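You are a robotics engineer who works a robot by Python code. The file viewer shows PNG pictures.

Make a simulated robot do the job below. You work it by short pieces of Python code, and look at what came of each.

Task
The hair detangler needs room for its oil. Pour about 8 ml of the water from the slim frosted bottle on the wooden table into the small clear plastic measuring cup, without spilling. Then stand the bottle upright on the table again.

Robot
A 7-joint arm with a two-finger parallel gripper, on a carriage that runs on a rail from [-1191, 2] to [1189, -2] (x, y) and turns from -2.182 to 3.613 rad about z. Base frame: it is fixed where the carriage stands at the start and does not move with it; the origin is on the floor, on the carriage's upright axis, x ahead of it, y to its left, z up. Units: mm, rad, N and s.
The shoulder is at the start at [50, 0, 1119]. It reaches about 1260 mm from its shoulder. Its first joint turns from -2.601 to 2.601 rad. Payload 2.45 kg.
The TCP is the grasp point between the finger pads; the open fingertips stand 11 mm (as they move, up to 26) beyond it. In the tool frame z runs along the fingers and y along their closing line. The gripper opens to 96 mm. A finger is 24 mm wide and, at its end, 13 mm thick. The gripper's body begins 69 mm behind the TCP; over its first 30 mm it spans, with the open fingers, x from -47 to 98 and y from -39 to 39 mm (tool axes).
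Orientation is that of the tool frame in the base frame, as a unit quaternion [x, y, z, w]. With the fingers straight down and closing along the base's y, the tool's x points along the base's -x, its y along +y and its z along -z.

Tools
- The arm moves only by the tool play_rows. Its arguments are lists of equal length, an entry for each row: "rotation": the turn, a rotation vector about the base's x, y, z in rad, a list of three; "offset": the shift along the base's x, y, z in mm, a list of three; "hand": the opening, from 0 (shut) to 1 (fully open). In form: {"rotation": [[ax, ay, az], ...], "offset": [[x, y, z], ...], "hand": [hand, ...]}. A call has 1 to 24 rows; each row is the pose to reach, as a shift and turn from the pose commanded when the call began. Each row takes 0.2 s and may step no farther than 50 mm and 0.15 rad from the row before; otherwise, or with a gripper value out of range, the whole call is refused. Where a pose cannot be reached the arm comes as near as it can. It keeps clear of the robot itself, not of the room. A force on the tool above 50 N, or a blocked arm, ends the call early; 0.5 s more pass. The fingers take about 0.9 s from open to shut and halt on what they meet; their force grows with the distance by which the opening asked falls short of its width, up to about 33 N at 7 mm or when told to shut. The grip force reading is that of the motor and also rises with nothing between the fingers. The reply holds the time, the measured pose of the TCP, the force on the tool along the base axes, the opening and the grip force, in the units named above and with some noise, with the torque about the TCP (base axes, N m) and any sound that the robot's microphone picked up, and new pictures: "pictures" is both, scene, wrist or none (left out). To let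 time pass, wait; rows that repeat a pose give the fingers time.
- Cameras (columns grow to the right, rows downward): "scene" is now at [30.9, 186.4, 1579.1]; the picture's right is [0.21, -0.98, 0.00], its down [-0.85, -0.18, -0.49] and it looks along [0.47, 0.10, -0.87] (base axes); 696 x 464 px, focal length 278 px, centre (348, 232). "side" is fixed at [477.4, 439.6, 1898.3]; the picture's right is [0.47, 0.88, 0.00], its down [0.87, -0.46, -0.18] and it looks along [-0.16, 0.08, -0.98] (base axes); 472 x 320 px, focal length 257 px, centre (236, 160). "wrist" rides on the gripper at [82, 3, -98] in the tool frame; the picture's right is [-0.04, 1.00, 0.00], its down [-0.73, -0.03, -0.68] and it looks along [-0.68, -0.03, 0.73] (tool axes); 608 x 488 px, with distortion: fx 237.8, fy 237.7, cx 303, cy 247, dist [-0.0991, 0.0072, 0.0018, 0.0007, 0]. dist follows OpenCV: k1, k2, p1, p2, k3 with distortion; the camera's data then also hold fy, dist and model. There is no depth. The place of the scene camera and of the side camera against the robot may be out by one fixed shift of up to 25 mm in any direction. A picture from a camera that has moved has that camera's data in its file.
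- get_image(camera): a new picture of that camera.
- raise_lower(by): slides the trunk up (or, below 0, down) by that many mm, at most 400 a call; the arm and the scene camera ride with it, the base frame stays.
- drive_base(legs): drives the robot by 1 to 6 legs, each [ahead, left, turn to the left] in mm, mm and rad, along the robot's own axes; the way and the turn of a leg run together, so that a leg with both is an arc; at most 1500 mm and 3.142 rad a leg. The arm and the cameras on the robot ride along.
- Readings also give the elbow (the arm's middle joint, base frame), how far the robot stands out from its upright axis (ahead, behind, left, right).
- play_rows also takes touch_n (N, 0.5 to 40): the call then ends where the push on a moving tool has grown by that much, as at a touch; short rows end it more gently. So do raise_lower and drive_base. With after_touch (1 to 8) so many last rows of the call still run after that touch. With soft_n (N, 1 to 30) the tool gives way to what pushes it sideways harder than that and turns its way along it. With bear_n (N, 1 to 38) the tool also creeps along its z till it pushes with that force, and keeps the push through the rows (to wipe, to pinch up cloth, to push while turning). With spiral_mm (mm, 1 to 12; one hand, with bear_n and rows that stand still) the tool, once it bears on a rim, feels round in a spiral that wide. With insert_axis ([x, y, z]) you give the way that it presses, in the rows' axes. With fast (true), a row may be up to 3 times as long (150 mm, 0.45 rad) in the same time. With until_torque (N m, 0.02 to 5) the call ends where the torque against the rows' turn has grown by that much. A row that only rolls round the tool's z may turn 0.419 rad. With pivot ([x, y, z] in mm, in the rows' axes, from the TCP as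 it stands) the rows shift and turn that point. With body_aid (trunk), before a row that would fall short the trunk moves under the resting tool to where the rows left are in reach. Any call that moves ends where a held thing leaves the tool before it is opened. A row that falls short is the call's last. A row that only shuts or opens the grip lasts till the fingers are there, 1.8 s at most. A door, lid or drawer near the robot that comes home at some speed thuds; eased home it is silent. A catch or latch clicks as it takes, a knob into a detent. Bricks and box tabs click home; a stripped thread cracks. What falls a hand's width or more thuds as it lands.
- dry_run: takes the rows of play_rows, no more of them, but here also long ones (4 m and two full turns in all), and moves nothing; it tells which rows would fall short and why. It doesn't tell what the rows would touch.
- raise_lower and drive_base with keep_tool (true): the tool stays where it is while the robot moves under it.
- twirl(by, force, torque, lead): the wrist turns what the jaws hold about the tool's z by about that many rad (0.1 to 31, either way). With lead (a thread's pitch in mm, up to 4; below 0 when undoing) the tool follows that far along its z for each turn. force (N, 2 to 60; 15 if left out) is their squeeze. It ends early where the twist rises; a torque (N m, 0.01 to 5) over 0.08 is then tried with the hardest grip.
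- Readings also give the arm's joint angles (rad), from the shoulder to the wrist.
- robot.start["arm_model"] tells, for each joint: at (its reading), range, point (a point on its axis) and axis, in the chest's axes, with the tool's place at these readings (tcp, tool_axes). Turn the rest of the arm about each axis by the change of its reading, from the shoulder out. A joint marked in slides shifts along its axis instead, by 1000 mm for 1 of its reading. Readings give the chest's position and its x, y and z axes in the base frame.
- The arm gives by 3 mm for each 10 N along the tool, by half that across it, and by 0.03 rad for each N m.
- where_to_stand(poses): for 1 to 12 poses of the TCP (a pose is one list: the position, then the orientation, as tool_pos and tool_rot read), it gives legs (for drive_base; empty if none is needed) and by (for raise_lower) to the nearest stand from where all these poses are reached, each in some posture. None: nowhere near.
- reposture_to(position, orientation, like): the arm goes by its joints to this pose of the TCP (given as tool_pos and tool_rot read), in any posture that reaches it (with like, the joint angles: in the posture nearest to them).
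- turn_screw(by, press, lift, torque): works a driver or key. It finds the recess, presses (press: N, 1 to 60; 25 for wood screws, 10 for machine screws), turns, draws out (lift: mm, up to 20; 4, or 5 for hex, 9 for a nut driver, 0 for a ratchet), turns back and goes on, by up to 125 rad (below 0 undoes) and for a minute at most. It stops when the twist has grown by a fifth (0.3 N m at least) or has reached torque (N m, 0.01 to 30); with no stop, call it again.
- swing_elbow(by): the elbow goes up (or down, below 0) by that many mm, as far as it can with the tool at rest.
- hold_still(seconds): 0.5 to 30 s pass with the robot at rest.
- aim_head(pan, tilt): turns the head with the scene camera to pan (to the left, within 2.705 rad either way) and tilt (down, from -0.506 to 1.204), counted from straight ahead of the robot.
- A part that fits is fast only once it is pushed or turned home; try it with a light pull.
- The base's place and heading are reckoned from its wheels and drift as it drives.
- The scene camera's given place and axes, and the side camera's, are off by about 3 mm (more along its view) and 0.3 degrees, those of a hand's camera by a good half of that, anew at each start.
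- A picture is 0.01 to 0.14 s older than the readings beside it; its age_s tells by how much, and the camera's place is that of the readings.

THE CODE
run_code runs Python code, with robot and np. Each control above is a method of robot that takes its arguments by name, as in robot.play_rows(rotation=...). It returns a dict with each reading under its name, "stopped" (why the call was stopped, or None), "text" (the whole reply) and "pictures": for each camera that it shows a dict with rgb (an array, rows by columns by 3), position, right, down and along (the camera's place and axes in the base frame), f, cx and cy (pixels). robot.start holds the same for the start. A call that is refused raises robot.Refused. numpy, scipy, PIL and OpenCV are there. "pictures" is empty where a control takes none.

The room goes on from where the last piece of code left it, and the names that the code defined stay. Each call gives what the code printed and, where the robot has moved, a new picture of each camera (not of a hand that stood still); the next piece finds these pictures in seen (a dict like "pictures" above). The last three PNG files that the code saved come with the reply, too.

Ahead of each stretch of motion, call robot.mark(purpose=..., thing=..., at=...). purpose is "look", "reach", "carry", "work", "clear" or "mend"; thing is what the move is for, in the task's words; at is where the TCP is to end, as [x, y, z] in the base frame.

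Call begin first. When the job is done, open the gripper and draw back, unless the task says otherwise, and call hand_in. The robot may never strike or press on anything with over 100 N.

Request:
begin()

```text
The code runs in /workdir/runs/start0.
time_s: 0.0
tool_pos: [184.5, 738.0, 1112.5]
tool_rot: [0.0, 1.0, 0.0, 0.0]
wrist_force: [0.7, -0.9, 0.3]
ft_torque: [-0.02, 0.0, -0.01]
grip_width: 95.9
grasp_force: 0.0
joint angles: [-1.388, 1.843, 0.115, 0.204, 0.0, -1.843, 1.388]
elbow: [166.6, 642.5, 1301.7]
trunk travel left (down, up): [-624.0, 86.0]
robot x, y, heading: [-0.9, 1.0, -0.001]
stands out: [1399.0, 1401.0, 807.0, 218.0]
chest position: [-0.0, 0.6, 1119.1]
chest axes: [[1.0, 0.0, 0.0], [0.0, 1.0, 0.0], [0.0, 0.0, 1.0]]
head pan, tilt: [0.213, 1.065]
at 0 s; pictures: scene, wrist, side
```

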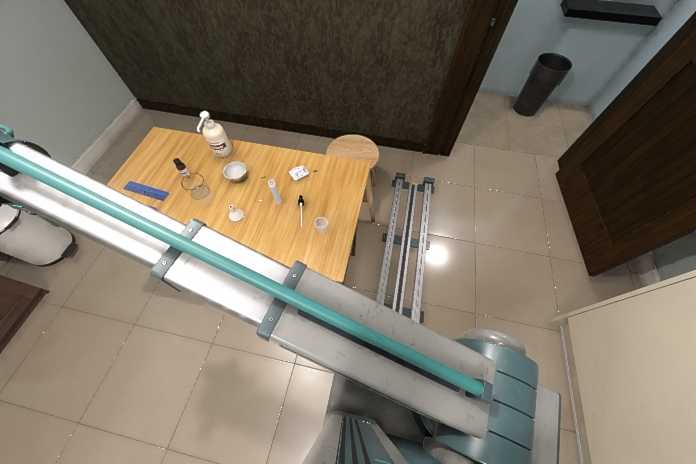

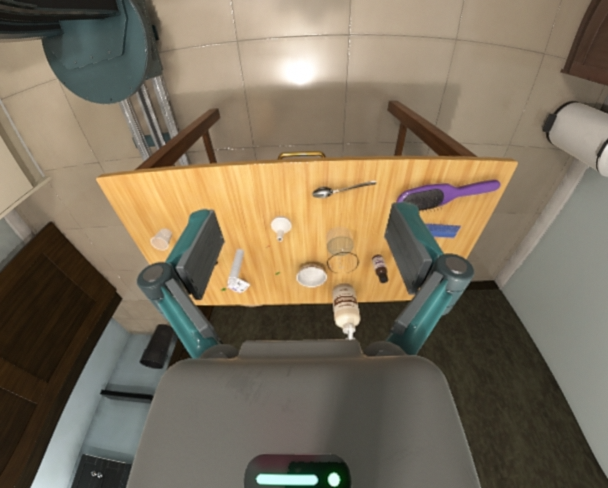

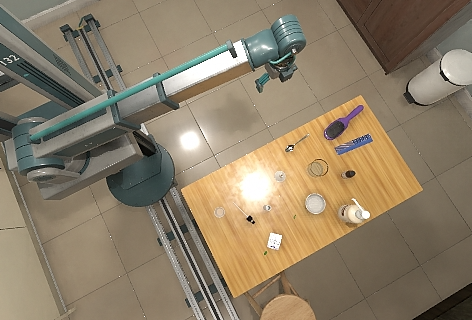

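```python
import cv2, json
from PIL import Image
s=robot.start
for k,v in s.items():
    if k not in ('pictures','text'): print(k,v)
for k,p in s['pictures'].items():
    print(k,{a:(b if a!='rgb' else b.shape) for a,b in p.items()})
def crop(p,box,sc,name):
    im=Image.fromarray(p['rgb']).crop(box)
    im=im.resize((im.width*sc,im.height*sc),Image.BICUBIC); im.save(name)
P0=s['pictures']
crop(P0['scene'],(210,150,350,250),8,'a.png')
crop(P0['side'],(200,160,320,260),8,'b.png')
crop(P0['wrist'],(130,200,310,310),6,'c.png')
```

```text
stopped None
time_s 0.0
tool_pos [184.5, 738.0, 1112.5]
tool_rot [0.0, 1.0, 0.0, 0.0]
wrist_force [0.7, -0.9, 0.3]
ft_torque [-0.02, 0.0, -0.01]
grip_width 95.9
grasp_force 0.0
joint angles [-1.388, 1.843, 0.115, 0.204, 0.0, -1.843, 1.388]
elbow [166.6, 642.5, 1301.7]
trunk travel left (down, up) [-624.0, 86.0]
robot x, y, heading [-0.9, 1.0, -0.001]
stands out [1399.0, 1401.0, 807.0, 218.0]
chest position [-0.0, 0.6, 1119.1]
chest axes [[1.0, 0.0, 0.0], [0.0, 1.0, 0.0], [0.0, 0.0, 1.0]]
head pan, tilt [0.213, 1.065]
arm_model {'at': [-1.38841, 1.84307, 0.11432, 0.20473, 0.0, -1.84307, 1.38841], 'range': [[-2.56563, 2.56563], [0.66323, 2.40855], [0.0, 0.29671], [0.0, 0.29671], [-2.86234, 2.86234], [-2.00713, 2.00713], [-3.00197, 3.00197]], 'point': [[50.0, 0.0, -130.0], [50.0, 0.0, 0.0], [129.4, 430.3, 122.2], [168.7, 643.2, 182.7], [168.7, 643.2, 182.7], [186.2, 737.9, 209.6], [186.2, 737.9, 144.6]], 'axis': [[0.0, 0.0, -1.0], [0.9834, -0.1815, 0.0], [0.1748, 0.9472, 0.269], [0.1748, 0.9472, 0.269], [0.1748, 0.9472, 0.269], [0.9834, -0.1815, 0.0001], [0.0001, 0.0, -1.0]], 'slides': [False, False, True, True, False, False, False], 'tcp': [186.2, 737.9, -7.0], 'tool_axes': [[-1.0, 0.0, -0.0001], [0.0, 1.0, 0.0], [0.0001, 0.0, -1.0]]}
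scene {'position': array([  30.9,  186.4, 1579.1]), 'right': array([ 0.2109, -0.9775,  0.    ]), 'down': array([-0.8547, -0.1844, -0.4853]), 'along': array([ 0.4744,  0.1023, -0.8743]), 'f': 277.9, 'cx': 348.0, 'cy': 232.0, 'age_s': 0.115, 'rgb': (464, 696, 3)}
wrist {'position': array([ 103.8,  741.9, 1210.3]), 'right': array([ 0.0399,  0.9992, -0.    ]), 'down': array([ 0.7335, -0.0293,  0.679 ]), 'along': array([ 0.6785, -0.0271, -0.7341]), 'f': 237.8, 'cx': 303.0, 'cy': 247.0, 'fy': 237.7, 'dist': array([-0.0991,  0.0072,  0.0018,  0.0007,  0.    ]), 'model': 'radial', 'age_s': 0.103, 'rgb': (488, 608, 3)}
side {'position': array([ 477.4,  439.6, 1898.3]), 'right': array([0.4715, 0.8819, 0.    ]), 'down': array([ 0.8681, -0.4641, -0.1763]), 'along': array([-0.1554,  0.0831, -0.9843]), 'f': 257.4, 'cx': 236.0, 'cy': 160.0, 'age_s': 0.121, 'rgb': (320, 472, 3)}
at 0 s; pictures: a.png, b.png, c.png
```

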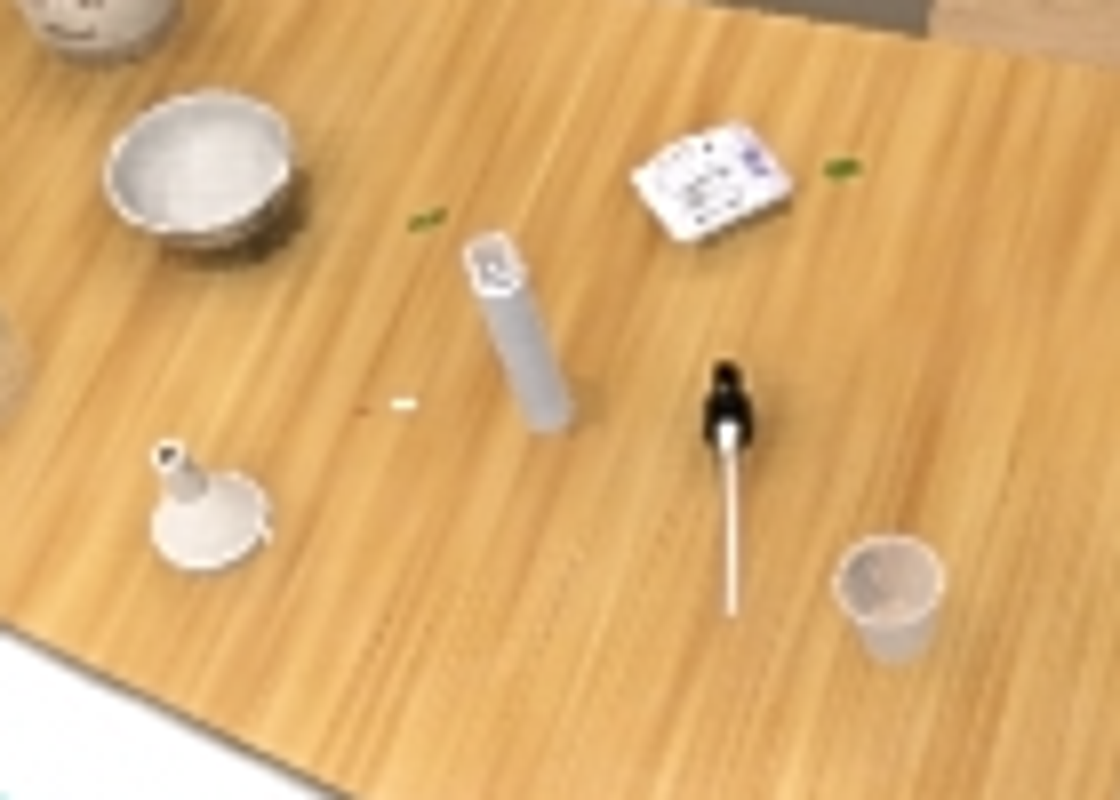

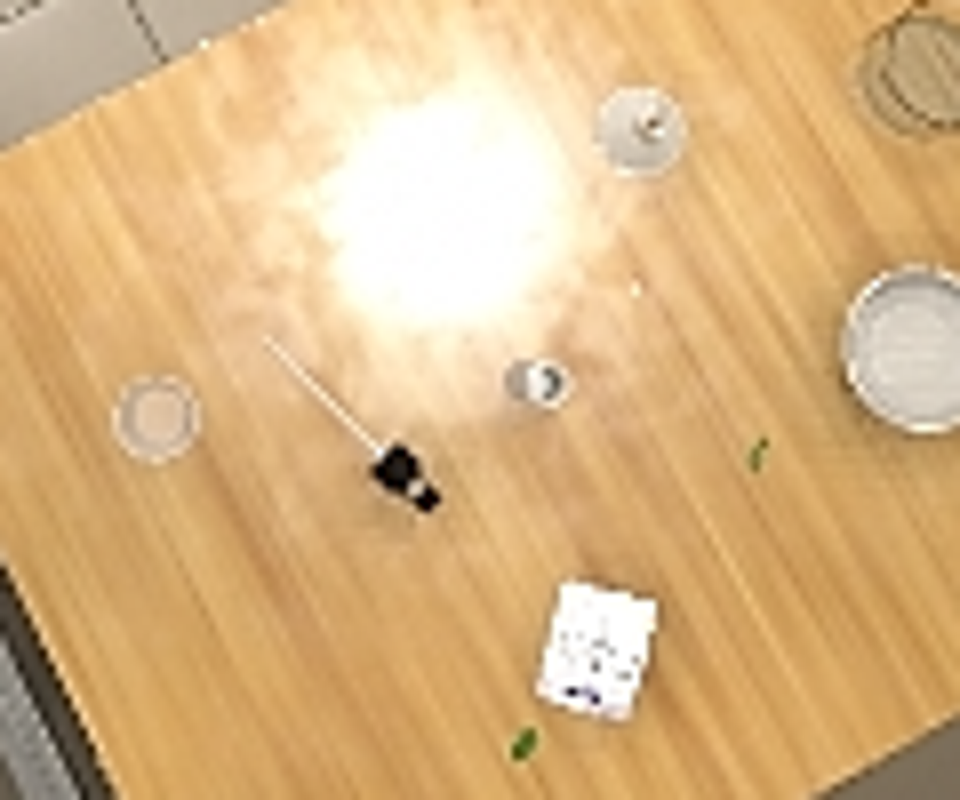

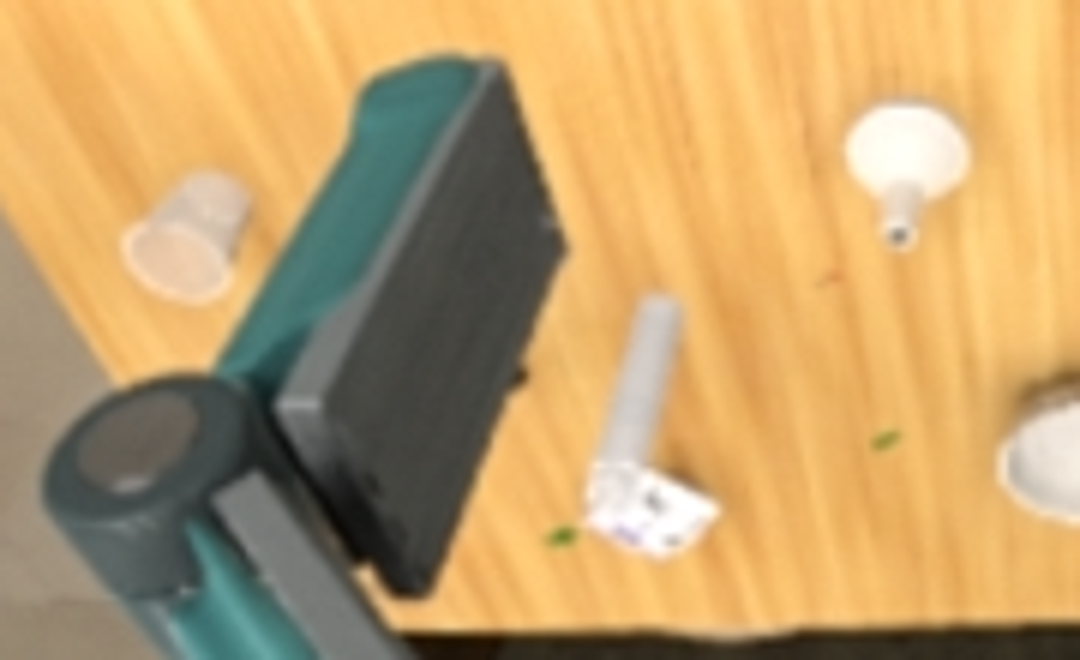

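```python
from scipy.spatial.transform import Rotation as R
from scipy.optimize import least_squares
np.set_printoptions(precision=3,suppress=True,linewidth=160)
def KD(p):
    K=np.array([[p['f'],0,p['cx']],[0,p.get('fy',p['f']),p['cy']],[0,0,1.]])
    return K,np.array(p.get('dist',np.zeros(5)),float)
def ray(p,uv):
    K,D=KD(p)
    x=cv2.undistortPointsIter(np.array([[uv]],float),K,D,None,None,(3,50,1e-9))[0,0]
    d=x[0]*p['right']+x[1]*p['down']+p['along']
    return np.array(p['position'],float),d/np.linalg.norm(d)
def proj(p,X):
    K,D=KD(p)
    X=np.atleast_2d(np.array(X,float))-p['position']
    Xc=X@np.array([p['right'],p['down'],p['along']]).T
    return cv2.projectPoints(Xc,np.zeros(3),np.zeros(3),K,D)[0][:,0]
def tri(obs):
    A=np.zeros((3,3));b=np.zeros(3);rs=[]
    for p,uv in obs:
        o,d=ray(p,uv);M=np.eye(3)-np.outer(d,d);A+=M;b+=M@o;rs.append((o,M))
    X=np.linalg.solve(A,b)
    return X,[round(float(np.linalg.norm(M@(X-o))),1) for o,M in rs]
def onz(p,uv,z):
    o,d=ray(p,uv);return o+d*(z-o[2])/d[2]
def un(box,sc,uv): return (box[0]+uv[0]/sc-0.5,box[1]+uv[1]/sc-0.5)
A=lambda uv:(P0['scene'],un((210,150),8,uv)); B=lambda uv:(P0['side'],un((200,160),8,uv)); C=lambda uv:(P0['wrist'],un((130,200),6,uv))
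pts={'cuptop':[A((889,581)),B((156,418)),C((177,262))],
'funneltip':[A((168,456)),B((652,124)),C((899,234))],
'leaf1':[A((427,219)),B((759,455)),C((886,440))],
'leaf2':[A((842,168)),B((524,745)),C((562,537))],
'bottletop':[A((490,256)),B((546,383)),C((612,505))],
}
for k,v in pts.items():
    print(k,tri(v),tri(v[:2]),tri([v[0],v[2]]),tri(v[1:]))
r=robot.get_image(camera='scene'); print(r.keys(), r['text'])
def avg(cam,n=8):
    ps=[robot.get_image(camera=cam)['pictures'][cam] for i in range(n)]
    p=dict(ps[-1]); p['f32']=np.mean([q['rgb'].astype(np.float32) for q in ps],0); p['rgb']=p['f32'].round().astype(np.uint8)
    for k in ('position','right','down','along'): p[k]=np.mean([q[k] for q in ps],0)
    return p
crop(P0['scene'],(90,90,390,300),4,'a.png')
crop(P0['side'],(170,80,440,310),4,'b.png')
crop(P0['wrist'],(80,130,540,350),3,'c.png')
```

```text
cuptop (array([466.89 , 370.407, 794.402]), [6.9, 5.5, 5.1]) (array([463.884, 368.206, 813.78 ]), [1.6, 1.6]) (array([469.204, 372.88 , 792.504]), [5.3, 5.3]) (array([466.052, 366.844, 786.479]), [2.6, 2.6])
funneltip (array([453.391, 673.946, 809.964]), [7.3, 4.2, 5.7]) (array([452.212, 667.626, 826.689]), [1.8, 1.8]) (array([454.491, 676.522, 809.083]), [6.1, 6.1]) (array([453.211, 672.876, 800.65 ]), [1.3, 1.3])
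leaf1 (array([636.558, 645.284, 753.104]), [8.3, 2.5, 7.0]) (array([632.884, 640.455, 771.367]), [1.1, 1.1]) (array([637.909, 646.84 , 752.123]), [7.6, 7.6]) (array([637.13 , 643.987, 743.585]), [0.5, 0.5])
leaf2 (array([708.166, 460.567, 753.657]), [8.5, 4.3, 6.6]) (array([701.988, 457.827, 773.981]), [1.9, 1.9]) (array([710.082, 462.698, 752.427]), [7.3, 7.3]) (array([709.337, 457.403, 743.987]), [0.9, 0.9])
bottletop (array([543.086, 552.468, 863.008]), [7.1, 4.9, 5.2]) (array([539.262, 547.417, 880.294]), [1.4, 1.4]) (array([546.356, 555.065, 860.774]), [5.5, 5.5]) (array([542.608, 550.773, 855.979]), [2.3, 2.3])
dict_keys(['stopped', 'text', 'taken', 'pictures']) taken
at 0 s; pictures: a.png, b.png, c.png
```

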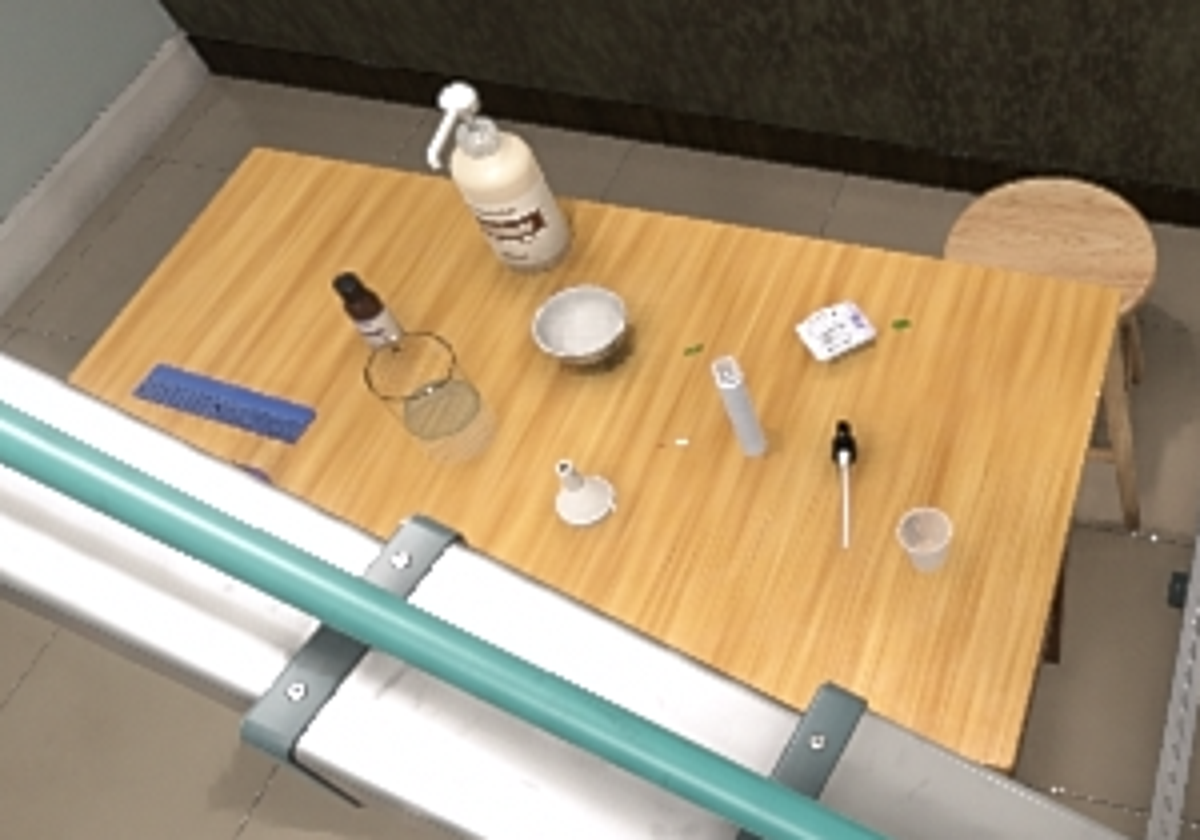

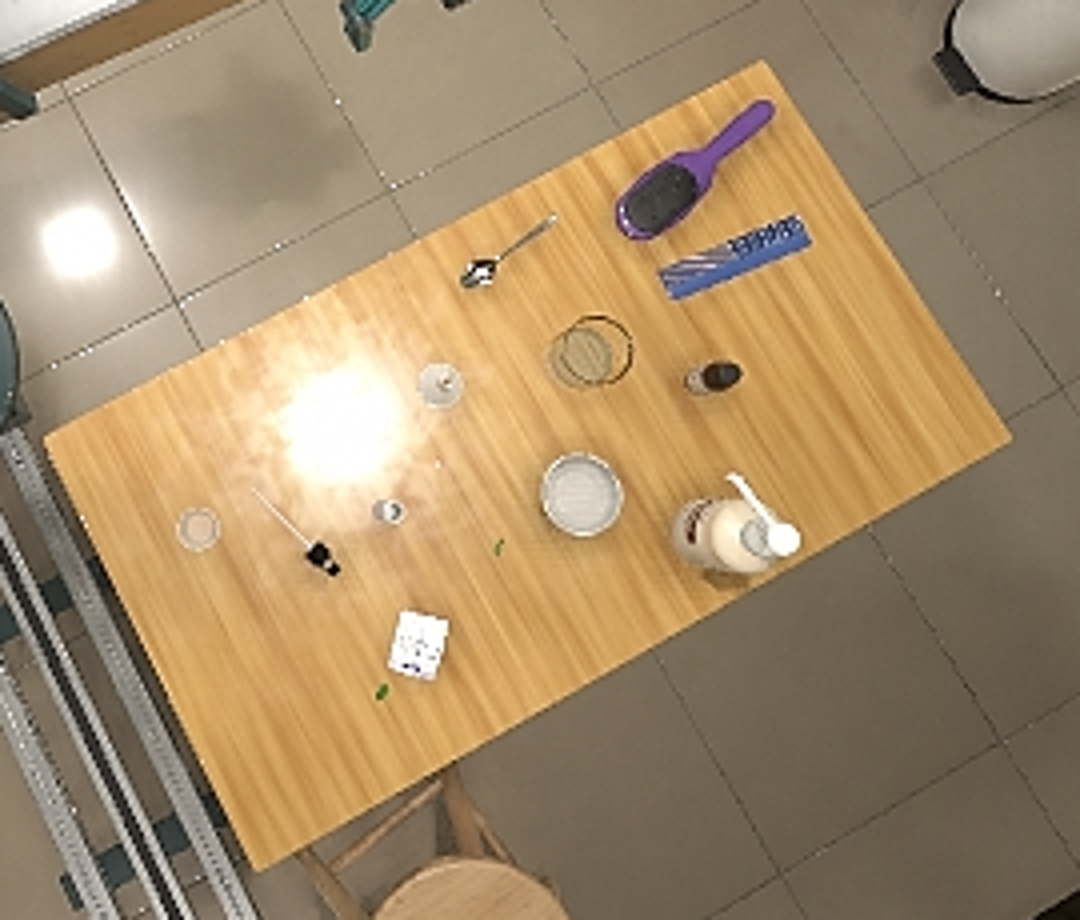

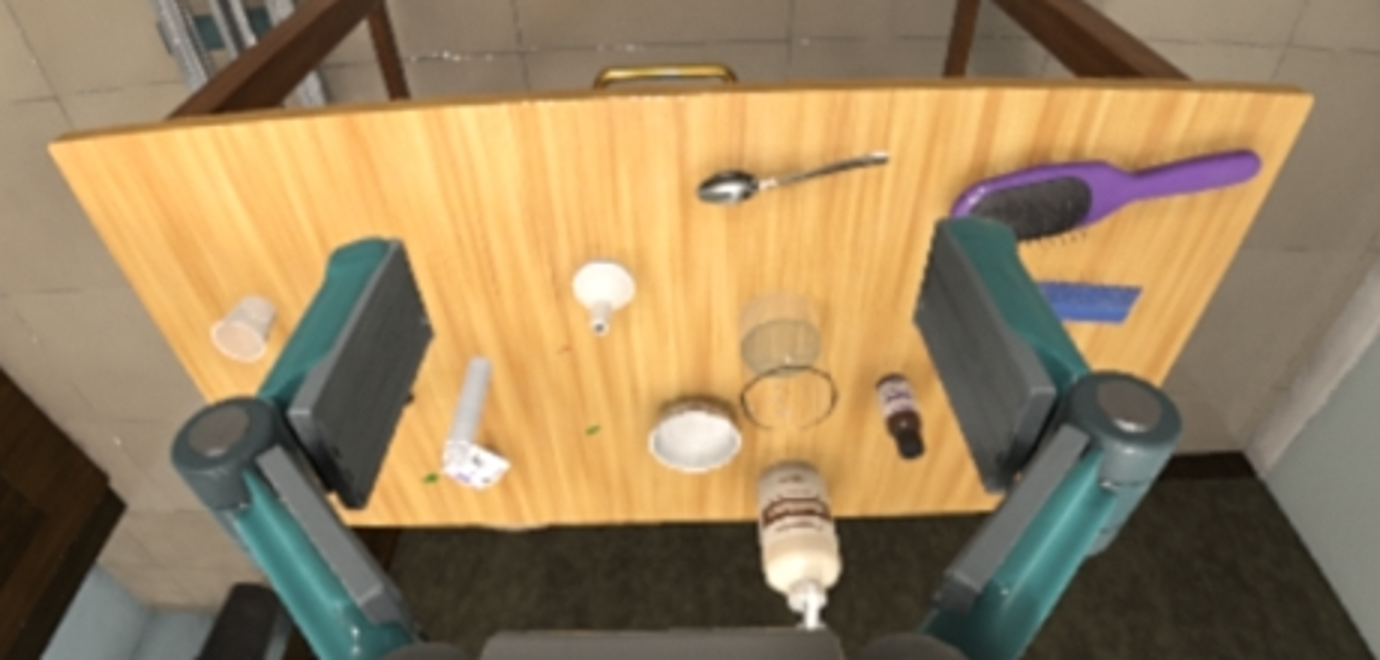

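```python
A2=lambda uv:(P0['scene'],un((90,90),4,uv)); B2=lambda uv:(P0['side'],un((170,80),4,uv)); C2=lambda uv:(P0['wrist'],un((80,130),3,uv))
obs={'cuptop':dict(scene=A((889,581))[1],side=B((156,418))[1],wrist=C((177,262))[1]),
'funneltip':dict(scene=A((168,456))[1],side=B((652,124))[1],wrist=C((899,234))[1]),
'leaf1':dict(scene=A((427,219))[1],side=B((759,455))[1],wrist=C((886,440))[1]),
'leaf2':dict(scene=A((842,168))[1],side=B((524,745))[1],wrist=C((562,537))[1]),
'c1':dict(scene=A2((1012,765))[1],side=B2((44,438))[1],wrist=C2((50,147))[1]),
'c2':dict(side=B2((763,60))[1],wrist=C2((1313,96))[1]),
'c3':dict(scene=A2((255,148))[1],side=B2((1012,437))[1]),
'c4':dict(scene=A2((1120,287))[1],side=B2((256,871))[1]),
'btop':dict(scene=A((490,256))[1],side=B((546,383))[1],wrist=C((612,505))[1])}
flat=['leaf1','leaf2','c1','c2','c3','c4']
names=list(obs)
def sh(p,d,w=np.zeros(3)):
    q=dict(p); q['position']=p['position']+d; Rw=R.from_rotvec(w)
    for k in ('right','down','along'): q[k]=Rw.apply(p[k])
    return q
def res(x):
    cams={'scene':sh(P0['scene'],x[0:3],x[3:6]),'side':sh(P0['side'],x[6:9],x[9:12]),'wrist':sh(P0['wrist'],x[12:15],x[15:18])}
    r=list(x[0:3]/12)+list(x[3:6]/0.004)+list(x[6:9]/12)+list(x[9:12]/0.004)+list(x[12:15]/1.5)+list(x[15:18]/0.003)
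    for i,n in enumerate(names):
        X=x[19+3*i:22+3*i]
        for c,uv in obs[n].items(): r+=list((proj(cams[c],X)[0]-uv)/0.4)
        if n in flat: r.append((X[2]-x[18])/0.5)
    return np.array(r)
x0=np.r_[np.zeros(18),750,np.concatenate([tri([(P0[c],uv) for c,uv in obs[n].items()])[0] for n in names])]
so=least_squares(res,x0,x_scale='jac'); x=so.x
print(x[:18].reshape(6,3),x[18],so.cost, np.sqrt(np.diag(np.linalg.inv(so.jac.T@so.jac)))[18:22])
for i,n in enumerate(names): print(n,x[19+3*i:22+3*i])
am=s['arm_model']
def fk(q,chest=np.array([0,0.6,1119.1])):
    Rm=np.eye(3);t=np.zeros(3)
    for i in range(7):
        d=q[i]-am['at'][i];ax=np.array(am['axis'][i]);ax/=np.linalg.norm(ax);pt=np.array(am['point'][i])
        if am['slides'][i]: Ri=np.eye(3);ti=ax*d*1000
        else: Ri=R.from_rotvec(ax*d).as_matrix();ti=pt-Ri@pt
        t=Rm@ti+t;Rm=Rm@Ri
    return Rm@np.array(am['tcp'])+t+chest, R.from_matrix(Rm@np.array(am['tool_axes']).T)
def ik(p,rot,q0):
    def f(y):
        q=np.r_[y[0],y[1],y[2]/2,y[2]/2,y[3:]];a,b=fk(q)
        return np.r_[(a-p)/200,(b*rot.inv()).as_rotvec()]
    y=least_squares(f,np.r_[q0[0],q0[1],q0[2]+q0[3],q0[4:]]).x
    return np.r_[y[0],y[1],y[2]/2,y[2]/2,y[3:]]
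def ori(head,phi):
    h=np.array([np.cos(np.radians(head)),np.sin(np.radians(head)),0]);u=np.array([0,0,1.]);c,s_=np.cos(np.radians(phi)),np.sin(np.radians(phi))
    z=h*c-u*s_;x=h*s_+u*c
    return R.from_matrix(np.array([x,np.cross(z,x),z]).T)
q0=np.array(s['joint angles'])
for hd in (-10,0,10,20):
  for g in ([-1,1.2,.1,.1,1.5,-1,1.5],[-1,1.2,.1,.1,-1.5,-1,-1.5],[-1,1.2,.1,.1,1.5,1,1.5]):
    print(hd,ik(np.array([543,551,805.]),ori(hd,20),np.array(g)))
```

```text
[[-2.858 -9.111 -8.91 ]
 [-0.001  0.002 -0.002]
 [ 8.932  1.768 -7.439]
 [-0.002  0.     0.001]
 [-0.095  0.115  0.255]
 [ 0.001  0.    -0.   ]] 737.3585887377457 6.74291097125706 [6.204 4.776 4.755 5.809]
cuptop [472.235 364.738 780.518]
funneltip [460.469 673.223 792.958]
leaf1 [644.825 643.432 737.347]
leaf2 [717.317 456.271 737.49 ]
c1 [304.147 255.076 737.254]
c2 [ 301.652 1208.117  737.324]
c3 [ 810.563 1207.905  737.356]
c4 [810.234 256.019 737.381]
btop [550.437 549.541 849.637]
-10 [-1.108  1.219  0.119  0.119  1.82   1.193  1.823]
-10 [-1.108  1.219  0.119  0.119 -1.322 -1.193 -1.318]
-10 [-1.108  1.219  0.119  0.119  1.82   1.193  1.823]
0 [-1.087  1.202  0.103  0.103  1.763  1.011  1.797]
0 [-1.087  1.202  0.103  0.103 -1.379 -1.011 -1.345]
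0 [-1.087  1.202  0.103  0.103  1.763  1.011  1.797]
10 [-1.054  1.186  0.09   0.09   1.697  0.818  1.779]
10 [-1.054  1.186  0.09   0.09  -1.444 -0.818 -1.362]
10 [-1.054  1.186  0.09   0.09   1.697  0.818  1.779]
20 [-1.01   1.171  0.078  0.078  1.616  0.616  1.776]
20 [-1.01   1.171  0.078  0.078 -1.526 -0.616 -1.366]
20 [-1.01   1.171  0.078  0.078  1.616  0.616  1.776]
at 0 s; pictures: none, as the robot has not moved
```

```python
ZT=738.; BOT=np.array([550,550.]); CUP=np.array([472,365.])
CAL=x[:18].copy()
for hd in (0,-10,-20,-30):
  for fw in (20,30):
    az=np.radians(hd-90+fw); d=np.array([np.cos(az),np.sin(az),0]); ax=np.cross([0,0,1],d)
    q=np.array([-1,1.2,.1,.1,-1.5,-1,-1.5])
    for th in (0,45,70,90):
        Rt=R.from_rotvec(ax*np.radians(th))
        lip=np.r_[CUP,ZT+50+ (0 if th>60 else (60 if th>0 else 110))]-8*d
        p=lip-Rt.apply(np.array([0,0,55])+7*d)
        ro=Rt*ori(hd,20)
        q=ik(p,ro,q); print(hd,fw,th,p,q,'cam',p+ro.apply([82,3,-98]))
```

```text
0 20 0 [466.87  379.095 843.   ] [-1.058  1.135  0.01   0.01  -1.431 -0.973 -1.271] cam [402.825 376.095 953.573]
0 20 45 [454.269 413.714 814.059] [-0.991  1.112 -0.    -0.    -1.373 -0.556 -0.624] cam [418.879 331.99  905.741]
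0 20 70 [450.768 423.334 775.767] [-0.925  1.     0.004  0.004 -1.917 -0.329  0.277] cam [426.557 310.895 831.519]
0 20 90 [450.453 424.201 795.   ] [-0.865  0.98  -0.002 -0.002 -2.646 -0.294  1.265] cam [430.754 299.362 814.085]
0 30 0 [464.5  377.99 843.  ] [-1.061  1.133  0.009  0.009 -1.431 -0.976 -1.268] cam [400.456 374.99  953.573]
0 30 45 [446.08  409.895 814.059] [-0.966  1.156 -0.006 -0.006 -1.053 -0.518 -0.965] cam [425.438 331.72  913.052]
0 30 70 [440.961 418.76  775.767] [-0.865  1.057 -0.004 -0.004 -0.969 -0.147 -0.72 ] cam [438.55  309.01  841.234]
0 30 90 [440.5  419.56 795.  ] [-0.77   1.045 -0.009 -0.009 -1.335  0.137 -0.114] cam [446.454 295.319 824.424]
-10 20 0 [469.395 379.772 843.   ] [-1.085  1.164  0.025  0.025 -1.351 -1.159 -1.265] cam [405.803 387.939 953.573]
-10 20 45 [462.998 416.053 814.059] [-1.035  1.138  0.013  0.013 -1.304 -0.753 -0.592] cam [413.953 341.716 905.741]
-10 20 70 [461.22  426.134 775.767] [-0.984  1.026  0.014  0.014 -1.645 -0.518  0.115] cam [417.852 319.608 831.519]
-10 20 90 [461.06  427.043 795.   ] [-0.937  1.001  0.006  0.006 -2.077 -0.427  0.804] cam [419.983 307.521 814.085]
-10 30 0 [466.87  379.095 843.   ] [-1.089  1.162  0.024  0.024 -1.35  -1.163 -1.263] cam [403.278 387.262 953.573]
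-10 30 45 [454.269 413.714 814.059] [-1.012  1.179  0.007  0.007 -1.078 -0.707 -0.829] cam [420.366 340.311 913.052]
-10 30 70 [450.768 423.334 775.767] [-0.928  1.076  0.004  0.004 -1.185 -0.342 -0.38 ] cam [429.335 315.669 841.234]
-10 30 90 [450.453 424.201 795.   ] [-0.846  1.055 -0.005 -0.005 -1.844 -0.091  0.516] cam [434.742 300.813 824.424]
-20 20 0 [472. 380. 843.] [-1.096  1.19   0.042  0.042 -1.285 -1.332 -1.247] cam [410.792 399.085 953.573]
-20 20 45 [472.    416.841 814.059] [-1.062  1.165  0.028  0.028 -1.248 -0.936 -0.554] cam [410.792 352.149 905.741]
-20 20 70 [472.    427.077 775.767] [-1.026  1.055  0.026  0.026 -1.495 -0.704  0.066] cam [410.792 329.7   831.519]
-20 20 90 [472. 428. 795.] [-0.992  1.028  0.016  0.016 -1.788 -0.601  0.613] cam [410.792 317.427 814.085]
-20 30 0 [469.395 379.772 843.   ] [-1.101  1.189  0.041  0.041 -1.284 -1.336 -1.244] cam [408.187 398.857 953.573]
-20 30 45 [462.998 416.053 814.059] [-1.042  1.202  0.021  0.021 -1.071 -0.885 -0.731] cam [416.864 349.652 913.052]
-20 30 70 [461.22  426.134 775.767] [-0.977  1.098  0.014  0.014 -1.194 -0.534 -0.256] cam [421.417 323.827 841.234]
-20 30 90 [461.06  427.043 795.   ] [-0.911  1.072  0.003  0.003 -1.521 -0.298  0.307] cam [424.162 308.258 824.424]
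-30 20 0 [474.605 379.772 843.   ] [-1.094  1.213  0.059  0.059 -1.227 -1.492 -1.219] cam [417.641 409.196 953.573]
-30 20 45 [481.002 416.053 814.059] [-1.073  1.189  0.043  0.043 -1.198 -1.106 -0.512] cam [409.49  362.973 905.741]
-30 20 70 [482.78  426.134 775.767] [-1.052  1.083  0.04   0.04  -1.392 -0.882  0.058] cam [405.592 340.865 831.519]
-30 20 90 [482.94  427.043 795.   ] [-1.031  1.057  0.029  0.029 -1.617 -0.78   0.53 ] cam [403.461 328.779 814.085]
-30 30 0 [472. 380. 843.] [-1.099  1.213  0.058  0.058 -1.226 -1.496 -1.217] cam [415.036 409.424 953.573]
-30 30 45 [472.    416.841 814.059] [-1.058  1.224  0.036  0.036 -1.051 -1.051 -0.649] cam [415.036 359.46  913.052]
-30 30 70 [472.    427.077 775.767] [-1.011  1.122  0.027  0.027 -1.169 -0.716 -0.173] cam [415.036 333.236 841.234]
-30 30 90 [472. 428. 795.] [-0.963  1.094  0.012  0.012 -1.413 -0.499  0.305] cam [415.036 317.427 824.424]
at 0 s; pictures: none, as the robot has not moved
```

```python
cmd={'p':np.array(s['tool_pos'],float),'r':R.from_quat(s['tool_rot']),'h':1.0}
def rows(poses):
    return dict(rotation=[(r*cmd['r'].inv()).as_rotvec().tolist() for p,r,h in poses],offset=[(np.array(p)-cmd['p']).tolist() for p,r,h in poses],hand=[float(h) for p,r,h in poses])
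LOG=[]
def play(poses,**kw):
    r=robot.play_rows(**rows(poses),**kw); LOG.append(r)
    if r['stopped'] is None: cmd.update(p=np.array(poses[-1][0],float),r=poses[-1][1],h=poses[-1][2])
    else: cmd.update(p=np.array(r['tool_pos'],float),r=R.from_quat(r['tool_rot']))
    print(r['text']); print('err',np.array(r['tool_pos'])-poses[-1][0],(R.from_quat(r['tool_rot'])*poses[-1][1].inv()).as_rotvec())
    return r
def ease(n,a=3):
    v=np.minimum(1,np.minimum(np.arange(1,n+1),np.arange(n,0,-1))/(a+.0)); return np.cumsum(v)/v.sum()
def line(p,r,h,n,a=3):
    rv=(r*cmd['r'].inv()).as_rotvec()
    return [(cmd['p']+(np.array(p)-cmd['p'])*t,R.from_rotvec(rv*t)*cmd['r'],cmd['h']+(h-cmd['h'])*t) for t in ease(n,a)]
RG=ori(-10,20); zt=RG.apply([0,0,1])
pre=np.r_[BOT,ZT+57]-150*zt+[0,0,25]
ps=line(pre,RG,0.75,24)
q=q0.copy()
for p,r,h in ps:
    q=ik(p,r,q); print(p,q,p+r.apply([82,3,-98]))
print(robot.dry_run(**rows(ps))['text'])
```

```text
[ 187.935  735.522 1108.846] [-1.386  1.838  0.161  0.161 -0.003 -1.864  1.348] [ 106.056  738.029 1206.96 ]
[ 194.804  730.567 1101.537] [-1.379  1.826  0.163  0.163 -0.013 -1.903  1.263] [ 113.222  732.111 1199.918]
[ 205.108  723.134 1090.573] [-1.37   1.806  0.167  0.167 -0.038 -1.959  1.135] [ 124.105  723.312 1189.444]
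[ 215.412  715.701 1079.61 ] [-1.363  1.786  0.17   0.17  -0.073 -2.01   1.003] [ 135.137  714.628 1179.067]
[ 225.716  708.268 1068.646] [-1.359  1.765  0.173  0.173 -0.119 -2.055  0.869] [ 146.306  706.082 1168.777]
[ 236.02   700.836 1057.683] [-1.356  1.743  0.175  0.175 -0.174 -2.094  0.731] [ 157.595  697.695 1158.562]
[ 246.324  693.403 1046.719] [-1.355  1.721  0.177  0.177 -0.239 -2.125  0.59 ] [ 168.986  689.484 1148.407]
[ 256.628  685.97  1035.756] [-1.356  1.697  0.178  0.178 -0.311 -2.147  0.445] [ 180.459  681.465 1138.298]
[ 266.932  678.537 1024.792] [-1.357  1.674  0.178  0.178 -0.389 -2.16   0.299] [ 191.992  673.648 1128.219]
[ 277.236  671.104 1013.829] [-1.36   1.649  0.177  0.177 -0.471 -2.163  0.152] [ 203.563  666.039 1118.153]
[ 287.54   663.671 1002.865] [-1.362  1.624  0.175  0.175 -0.554 -2.156  0.006] [ 215.147  658.643 1108.084]
[297.844 656.238 991.902] [-1.365  1.599  0.172  0.172 -0.637 -2.138 -0.137] [ 226.722  651.459 1097.995]
[308.148 648.805 980.938] [-1.368  1.573  0.169  0.169 -0.717 -2.11  -0.275] [ 238.263  644.481 1087.87 ]
[318.452 641.372 969.975] [-1.37   1.547  0.165  0.165 -0.793 -2.073 -0.407] [ 249.748  637.702 1077.693]
[328.756 633.94  959.011] [-1.372  1.521  0.159  0.159 -0.864 -2.027 -0.534] [ 261.154  631.11  1067.45 ]
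[339.06  626.507 948.048] [-1.372  1.494  0.153  0.153 -0.93  -1.973 -0.653] [ 272.462  624.688 1057.127]
[349.364 619.074 937.084] [-1.371  1.467  0.147  0.147 -0.99  -1.911 -0.766] [ 283.652  618.419 1046.713]
[359.668 611.641 926.121] [-1.368  1.439  0.139  0.139 -1.044 -1.842 -0.873] [ 294.709  612.28  1036.197]
[369.972 604.208 915.157] [-1.363  1.412  0.131  0.131 -1.094 -1.766 -0.975] [ 305.617  606.247 1025.572]
[380.276 596.775 904.194] [-1.356  1.384  0.123  0.123 -1.139 -1.684 -1.072] [ 316.367  600.295 1014.829]
[390.58  589.342 893.23 ] [-1.345  1.356  0.114  0.114 -1.18  -1.596 -1.165] [ 326.95   594.396 1003.967]
[400.884 581.909 882.267] [-1.331  1.329  0.106  0.106 -1.217 -1.502 -1.255] [337.36  588.522 992.982]
[407.753 576.954 874.958] [-1.319  1.311  0.1    0.1   -1.241 -1.437 -1.314] [344.203 584.605 985.591]
[411.188 574.476 871.303] [-1.313  1.302  0.097  0.097 -1.252 -1.404 -1.343] [347.595 582.643 981.876]
would fall short: row 5, 6, 7, 8, 9, 10, 11, 12, 13, 14, 15, 16, 17, 18, 19, 20, 21, 22, 23, 24 (row 5: joint 6 at its end (1 is at the shoulder); short by 12.0 mm and 0.105 rad; another posture of the arm reaches the last pose; with body_aid the robot looks for a place from which the rows are in reach)
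at 0 s; pictures: scene, wrist, side
```

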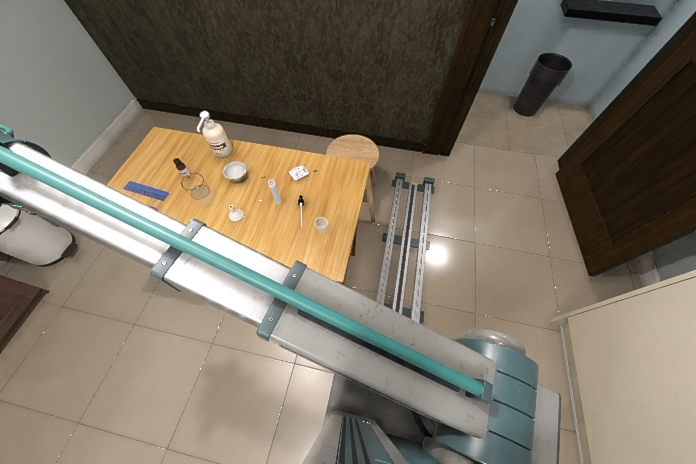

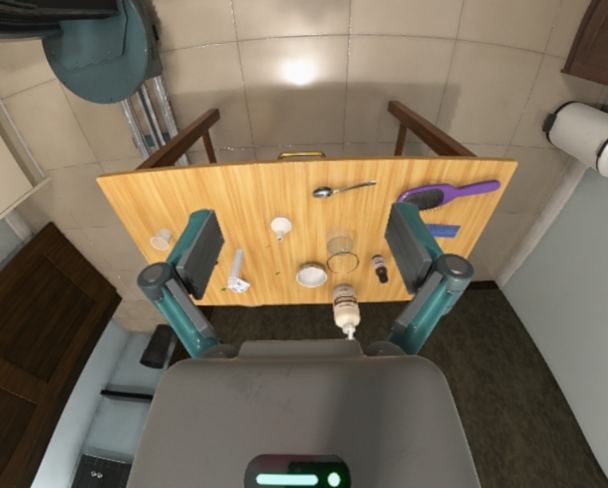

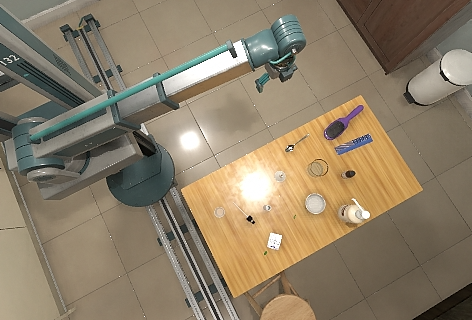

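```python
q1=q.copy()
e0=cmd['p']-fk(q0)[0]
ps=[]
for t in ease(24,2.5):
    p,r=fk(q0+(q1-q0)*t); ps.append((p+e0*(1-t),r,1-0.25*t))
ps[-1]=(pre,RG,0.75)
pr=cmd['r']
for p,r,h in ps:
    print(p,round((r*pr.inv()).magnitude(),3),p+r.apply([82,3,-98]));pr=r
print(robot.dry_run(**rows(ps))['text'])
W0=avg('wrist',6); S0=avg('scene',6); D0=avg('side',6)
print(W0['position'],W0['along'])
```

```text
[ 190.013  736.396 1104.698] 0.047 [ 105.922  736.546 1200.956]
[ 201.016  732.827 1089.472] 0.095 [ 113.289  727.217 1182.26 ]
[ 214.694  727.731 1071.17 ] 0.121 [ 123.439  714.857 1159.736]
[ 228.245  721.987 1053.705] 0.123 [ 134.609  701.871 1138.349]
[ 241.625  715.662 1037.096] 0.126 [ 146.742  688.436 1118.293]
[ 254.787  708.822 1021.358] 0.128 [ 159.75   674.75  1099.741]
[ 267.689  701.536 1006.498] 0.13 [ 173.515  661.027 1082.834]
[280.29  693.873 992.519] 0.132 [ 187.893  647.492 1067.676]
[292.548 685.9   979.415] 0.135 [ 202.714  634.378 1054.331]
[304.426 677.688 967.177] 0.137 [ 217.789  621.917 1042.811]
[315.886 669.303 955.786] 0.139 [ 232.912  610.332 1033.082]
[326.894 660.811 945.221] 0.141 [ 247.868  599.834 1025.057]
[337.417 652.274 935.453] 0.143 [ 262.438  590.611 1018.597]
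[347.425 643.753 926.449] 0.145 [ 276.403  582.823 1013.515]
[356.89  635.304 918.17 ] 0.147 [ 289.555  576.592 1009.581]
[365.785 626.982 910.574] 0.149 [ 301.698  571.996 1006.524]
[374.086 618.834 903.612] 0.151 [ 312.657  569.068 1004.045]
[381.773 610.904 897.234] 0.152 [ 322.282  567.786 1001.822]
[388.826 603.232 891.386] 0.154 [330.453 568.076 999.523]
[395.228 595.851 886.012] 0.156 [337.082 569.809 996.818]
[400.965 588.789 881.053] 0.157 [342.12  572.805 993.386]
[406.024 582.068 876.448] 0.159 [345.553 576.833 988.933]
[409.577 576.948 872.978] 0.128 [347.161 580.617 984.458]
[411.188 574.476 871.303] 0.064 [347.595 582.643 981.876]
every row is in reach
[ 103.8  741.9 1210.3] [ 0.678 -0.027 -0.734]
at 0 s; pictures: scene, wrist, side
```

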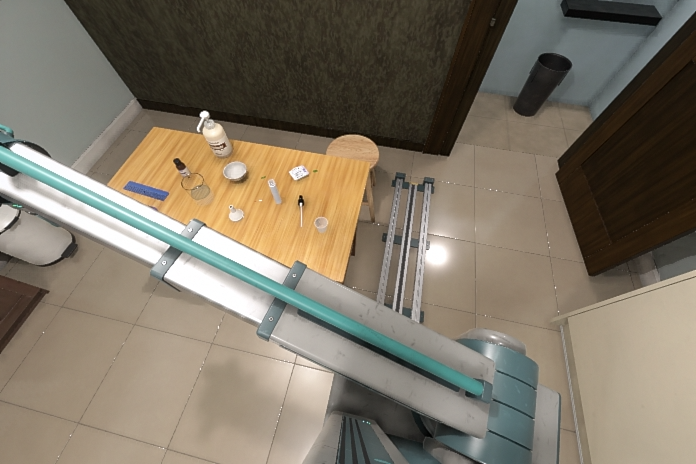

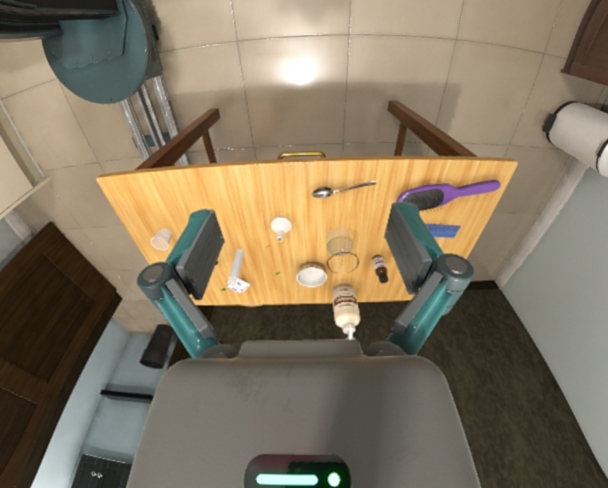

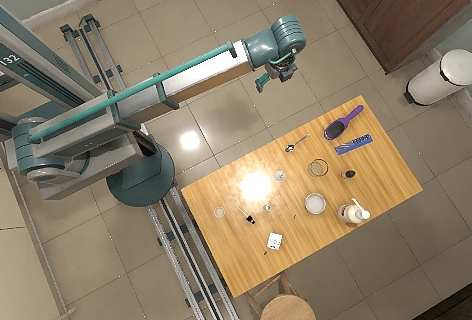

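```python
pre=np.r_[BOT,ZT+57]-130*zt+[0,0,10]
q1=ik(pre,RG,q1)
ts=np.linspace(0,1,200); rs=[fk(q0+(q1-q0)*t)[1] for t in ts]
arc=np.r_[0,np.cumsum([(b*a.inv()).magnitude() for a,b in zip(rs,rs[1:])])]
ps=[]
for u in ease(24,2.5):
    t=np.interp(u*arc[-1],arc,ts)
    p,r=fk(q0+(q1-q0)*t); ps.append((p+e0*(1-t),r,1-0.35*t))
ps[-1]=(pre,RG,0.65)
d=robot.dry_run(**rows(ps))['text']; print(d)
if 'every row' in d:
    robot.mark(purpose='reach',thing='slim frosted bottle',at=[550,550,ZT+57])
    r=play(ps)
    W1=avg('wrist',6); print({k:v for k,v in W1.items() if k not in('rgb','f32')})
    crop(W1,(0,0,608,488),2,'a.png')
```

```text
every row is in reach
time_s: 5.5
tool_pos: [432.0, 571.0, 849.4]
tool_rot: [0.817, -0.071, 0.571, 0.051]
wrist_force: [-0.8, 0.0, 1.0]
ft_torque: [0.02, 0.02, -0.03]
grip_width: 62.1
grasp_force: 0.1
joint angles: [-1.281, 1.271, 0.061, 0.141, -1.264, -1.363, -1.325]
elbow: [204.5, 516.8, 955.9]
joints allow a turn about the tool's z of: [4.189, -1.571]
trunk travel left (down, up): [-624.0, 86.0]
robot x, y, heading: [-0.9, 1.0, -0.001]
stands out: [1399.0, 1401.0, 655.0, 219.0]
chest position: [-0.0, 0.6, 1119.1]
chest axes: [[1.0, 0.0, 0.0], [0.0, 1.0, 0.0], [0.0, 0.0, 1.0]]
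head pan, tilt: [0.213, 1.065]
err [ 2.304 -0.213 -0.063] [-0.002  0.002 -0.   ]
{'position': array([368.6, 580.9, 961.2]), 'right': array([-0.185, -0.982, -0.036]), 'down': array([-0.871,  0.181, -0.457]), 'along': array([ 0.455, -0.053, -0.889]), 'f': 237.8, 'cx': 303.0, 'cy': 247.0, 'fy': 237.7, 'dist': array([-0.099,  0.007,  0.002,  0.001,  0.   ]), 'model': 'radial', 'age_s': 0.102}
at 5 s; pictures: scene, wrist, side, a.png
```

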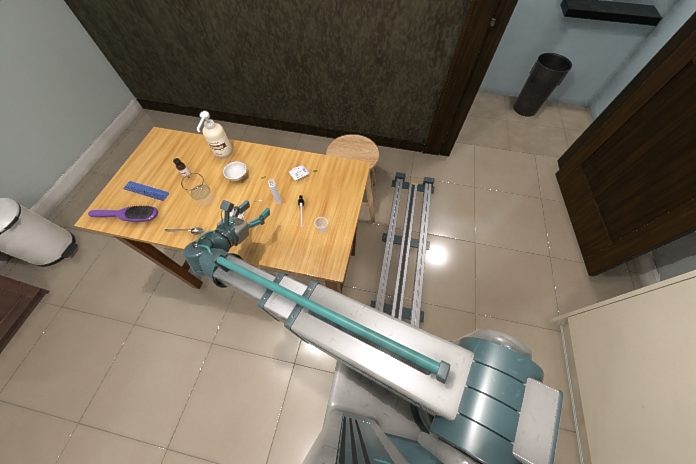

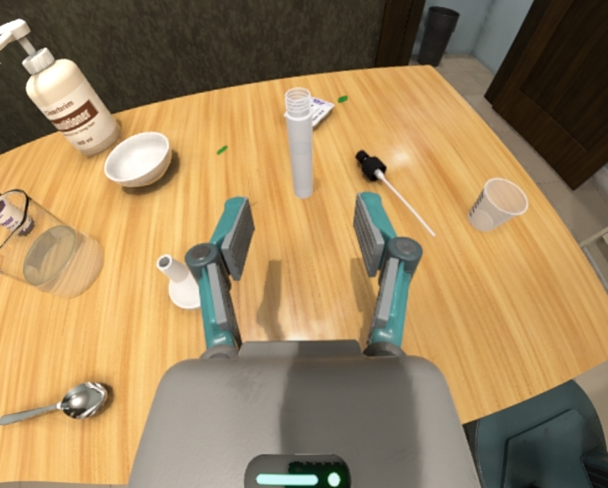

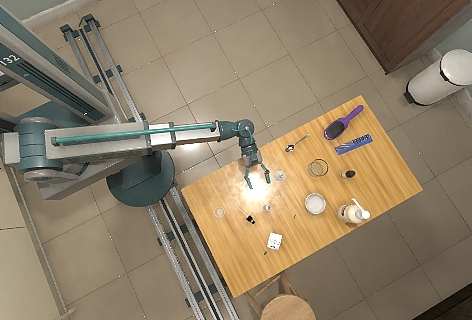

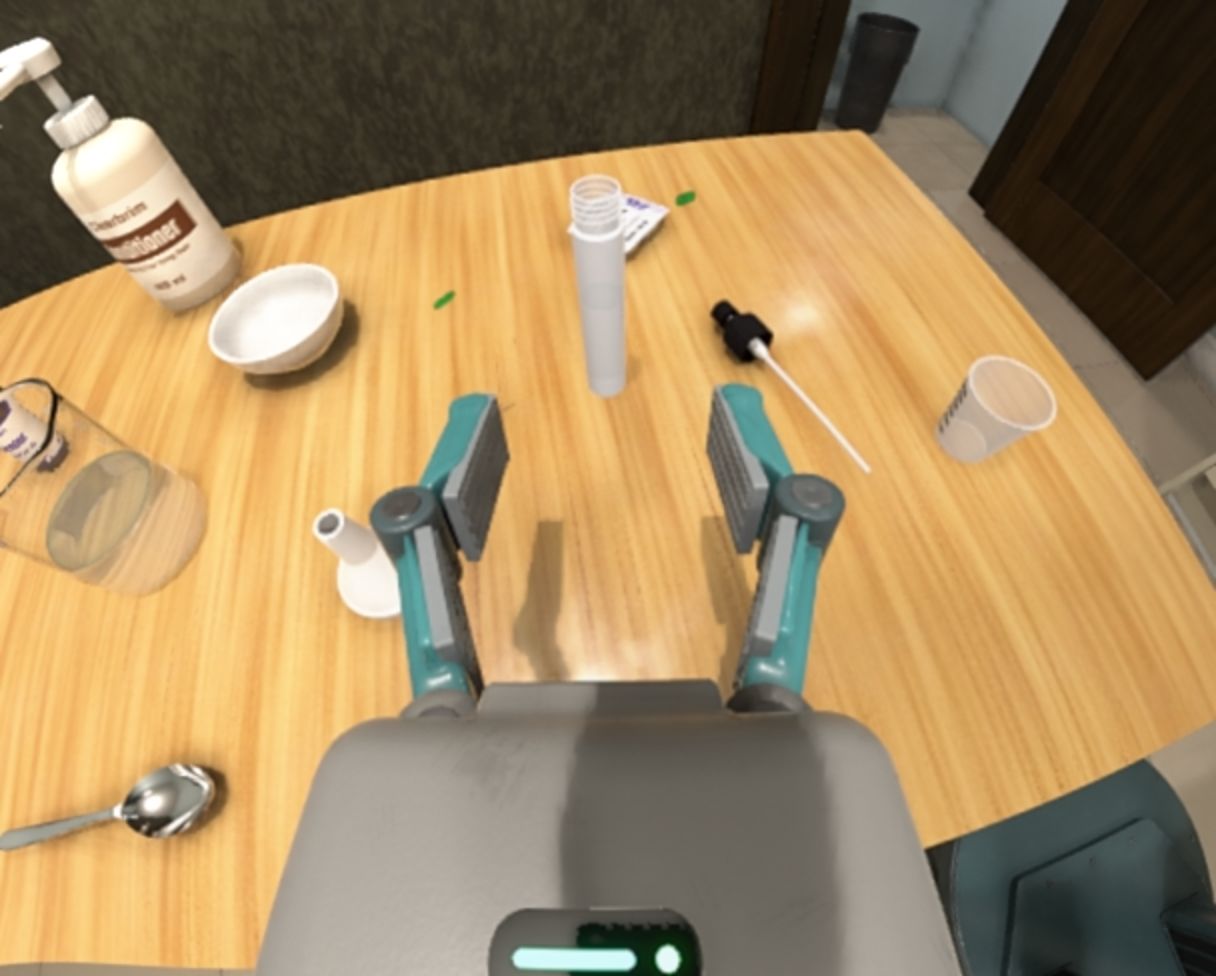

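```python
def zoom(p,box,sc,name,lo=None,hi=None,curves=()):
    a=p.get('f32',p['rgb']).astype(np.float32)[box[1]:box[3],box[0]:box[2]]
    a=cv2.resize(a,None,fx=sc,fy=sc,interpolation=cv2.INTER_CUBIC)
    if lo is not None: a=(a-lo)/(hi-lo)*255
    a=np.ascontiguousarray(np.clip(a,0,255).astype(np.uint8))
    for X,col in curves:
        for u in (proj(p,X)+0.5-box[:2])*sc: cv2.circle(a,(int(u[0]),int(u[1])),1,col,-1)
    Image.fromarray(a).save(name)
zoom(W1,(260,80,360,205),8,'a.png',120,255)
zoom(W1,(420,165,540,245),10,'b.png',60,255)
zoom(W0,(140,215,300,305),8,'c.png',60,255)
```

```text
at 5 s; pictures: a.png, b.png, c.png
```

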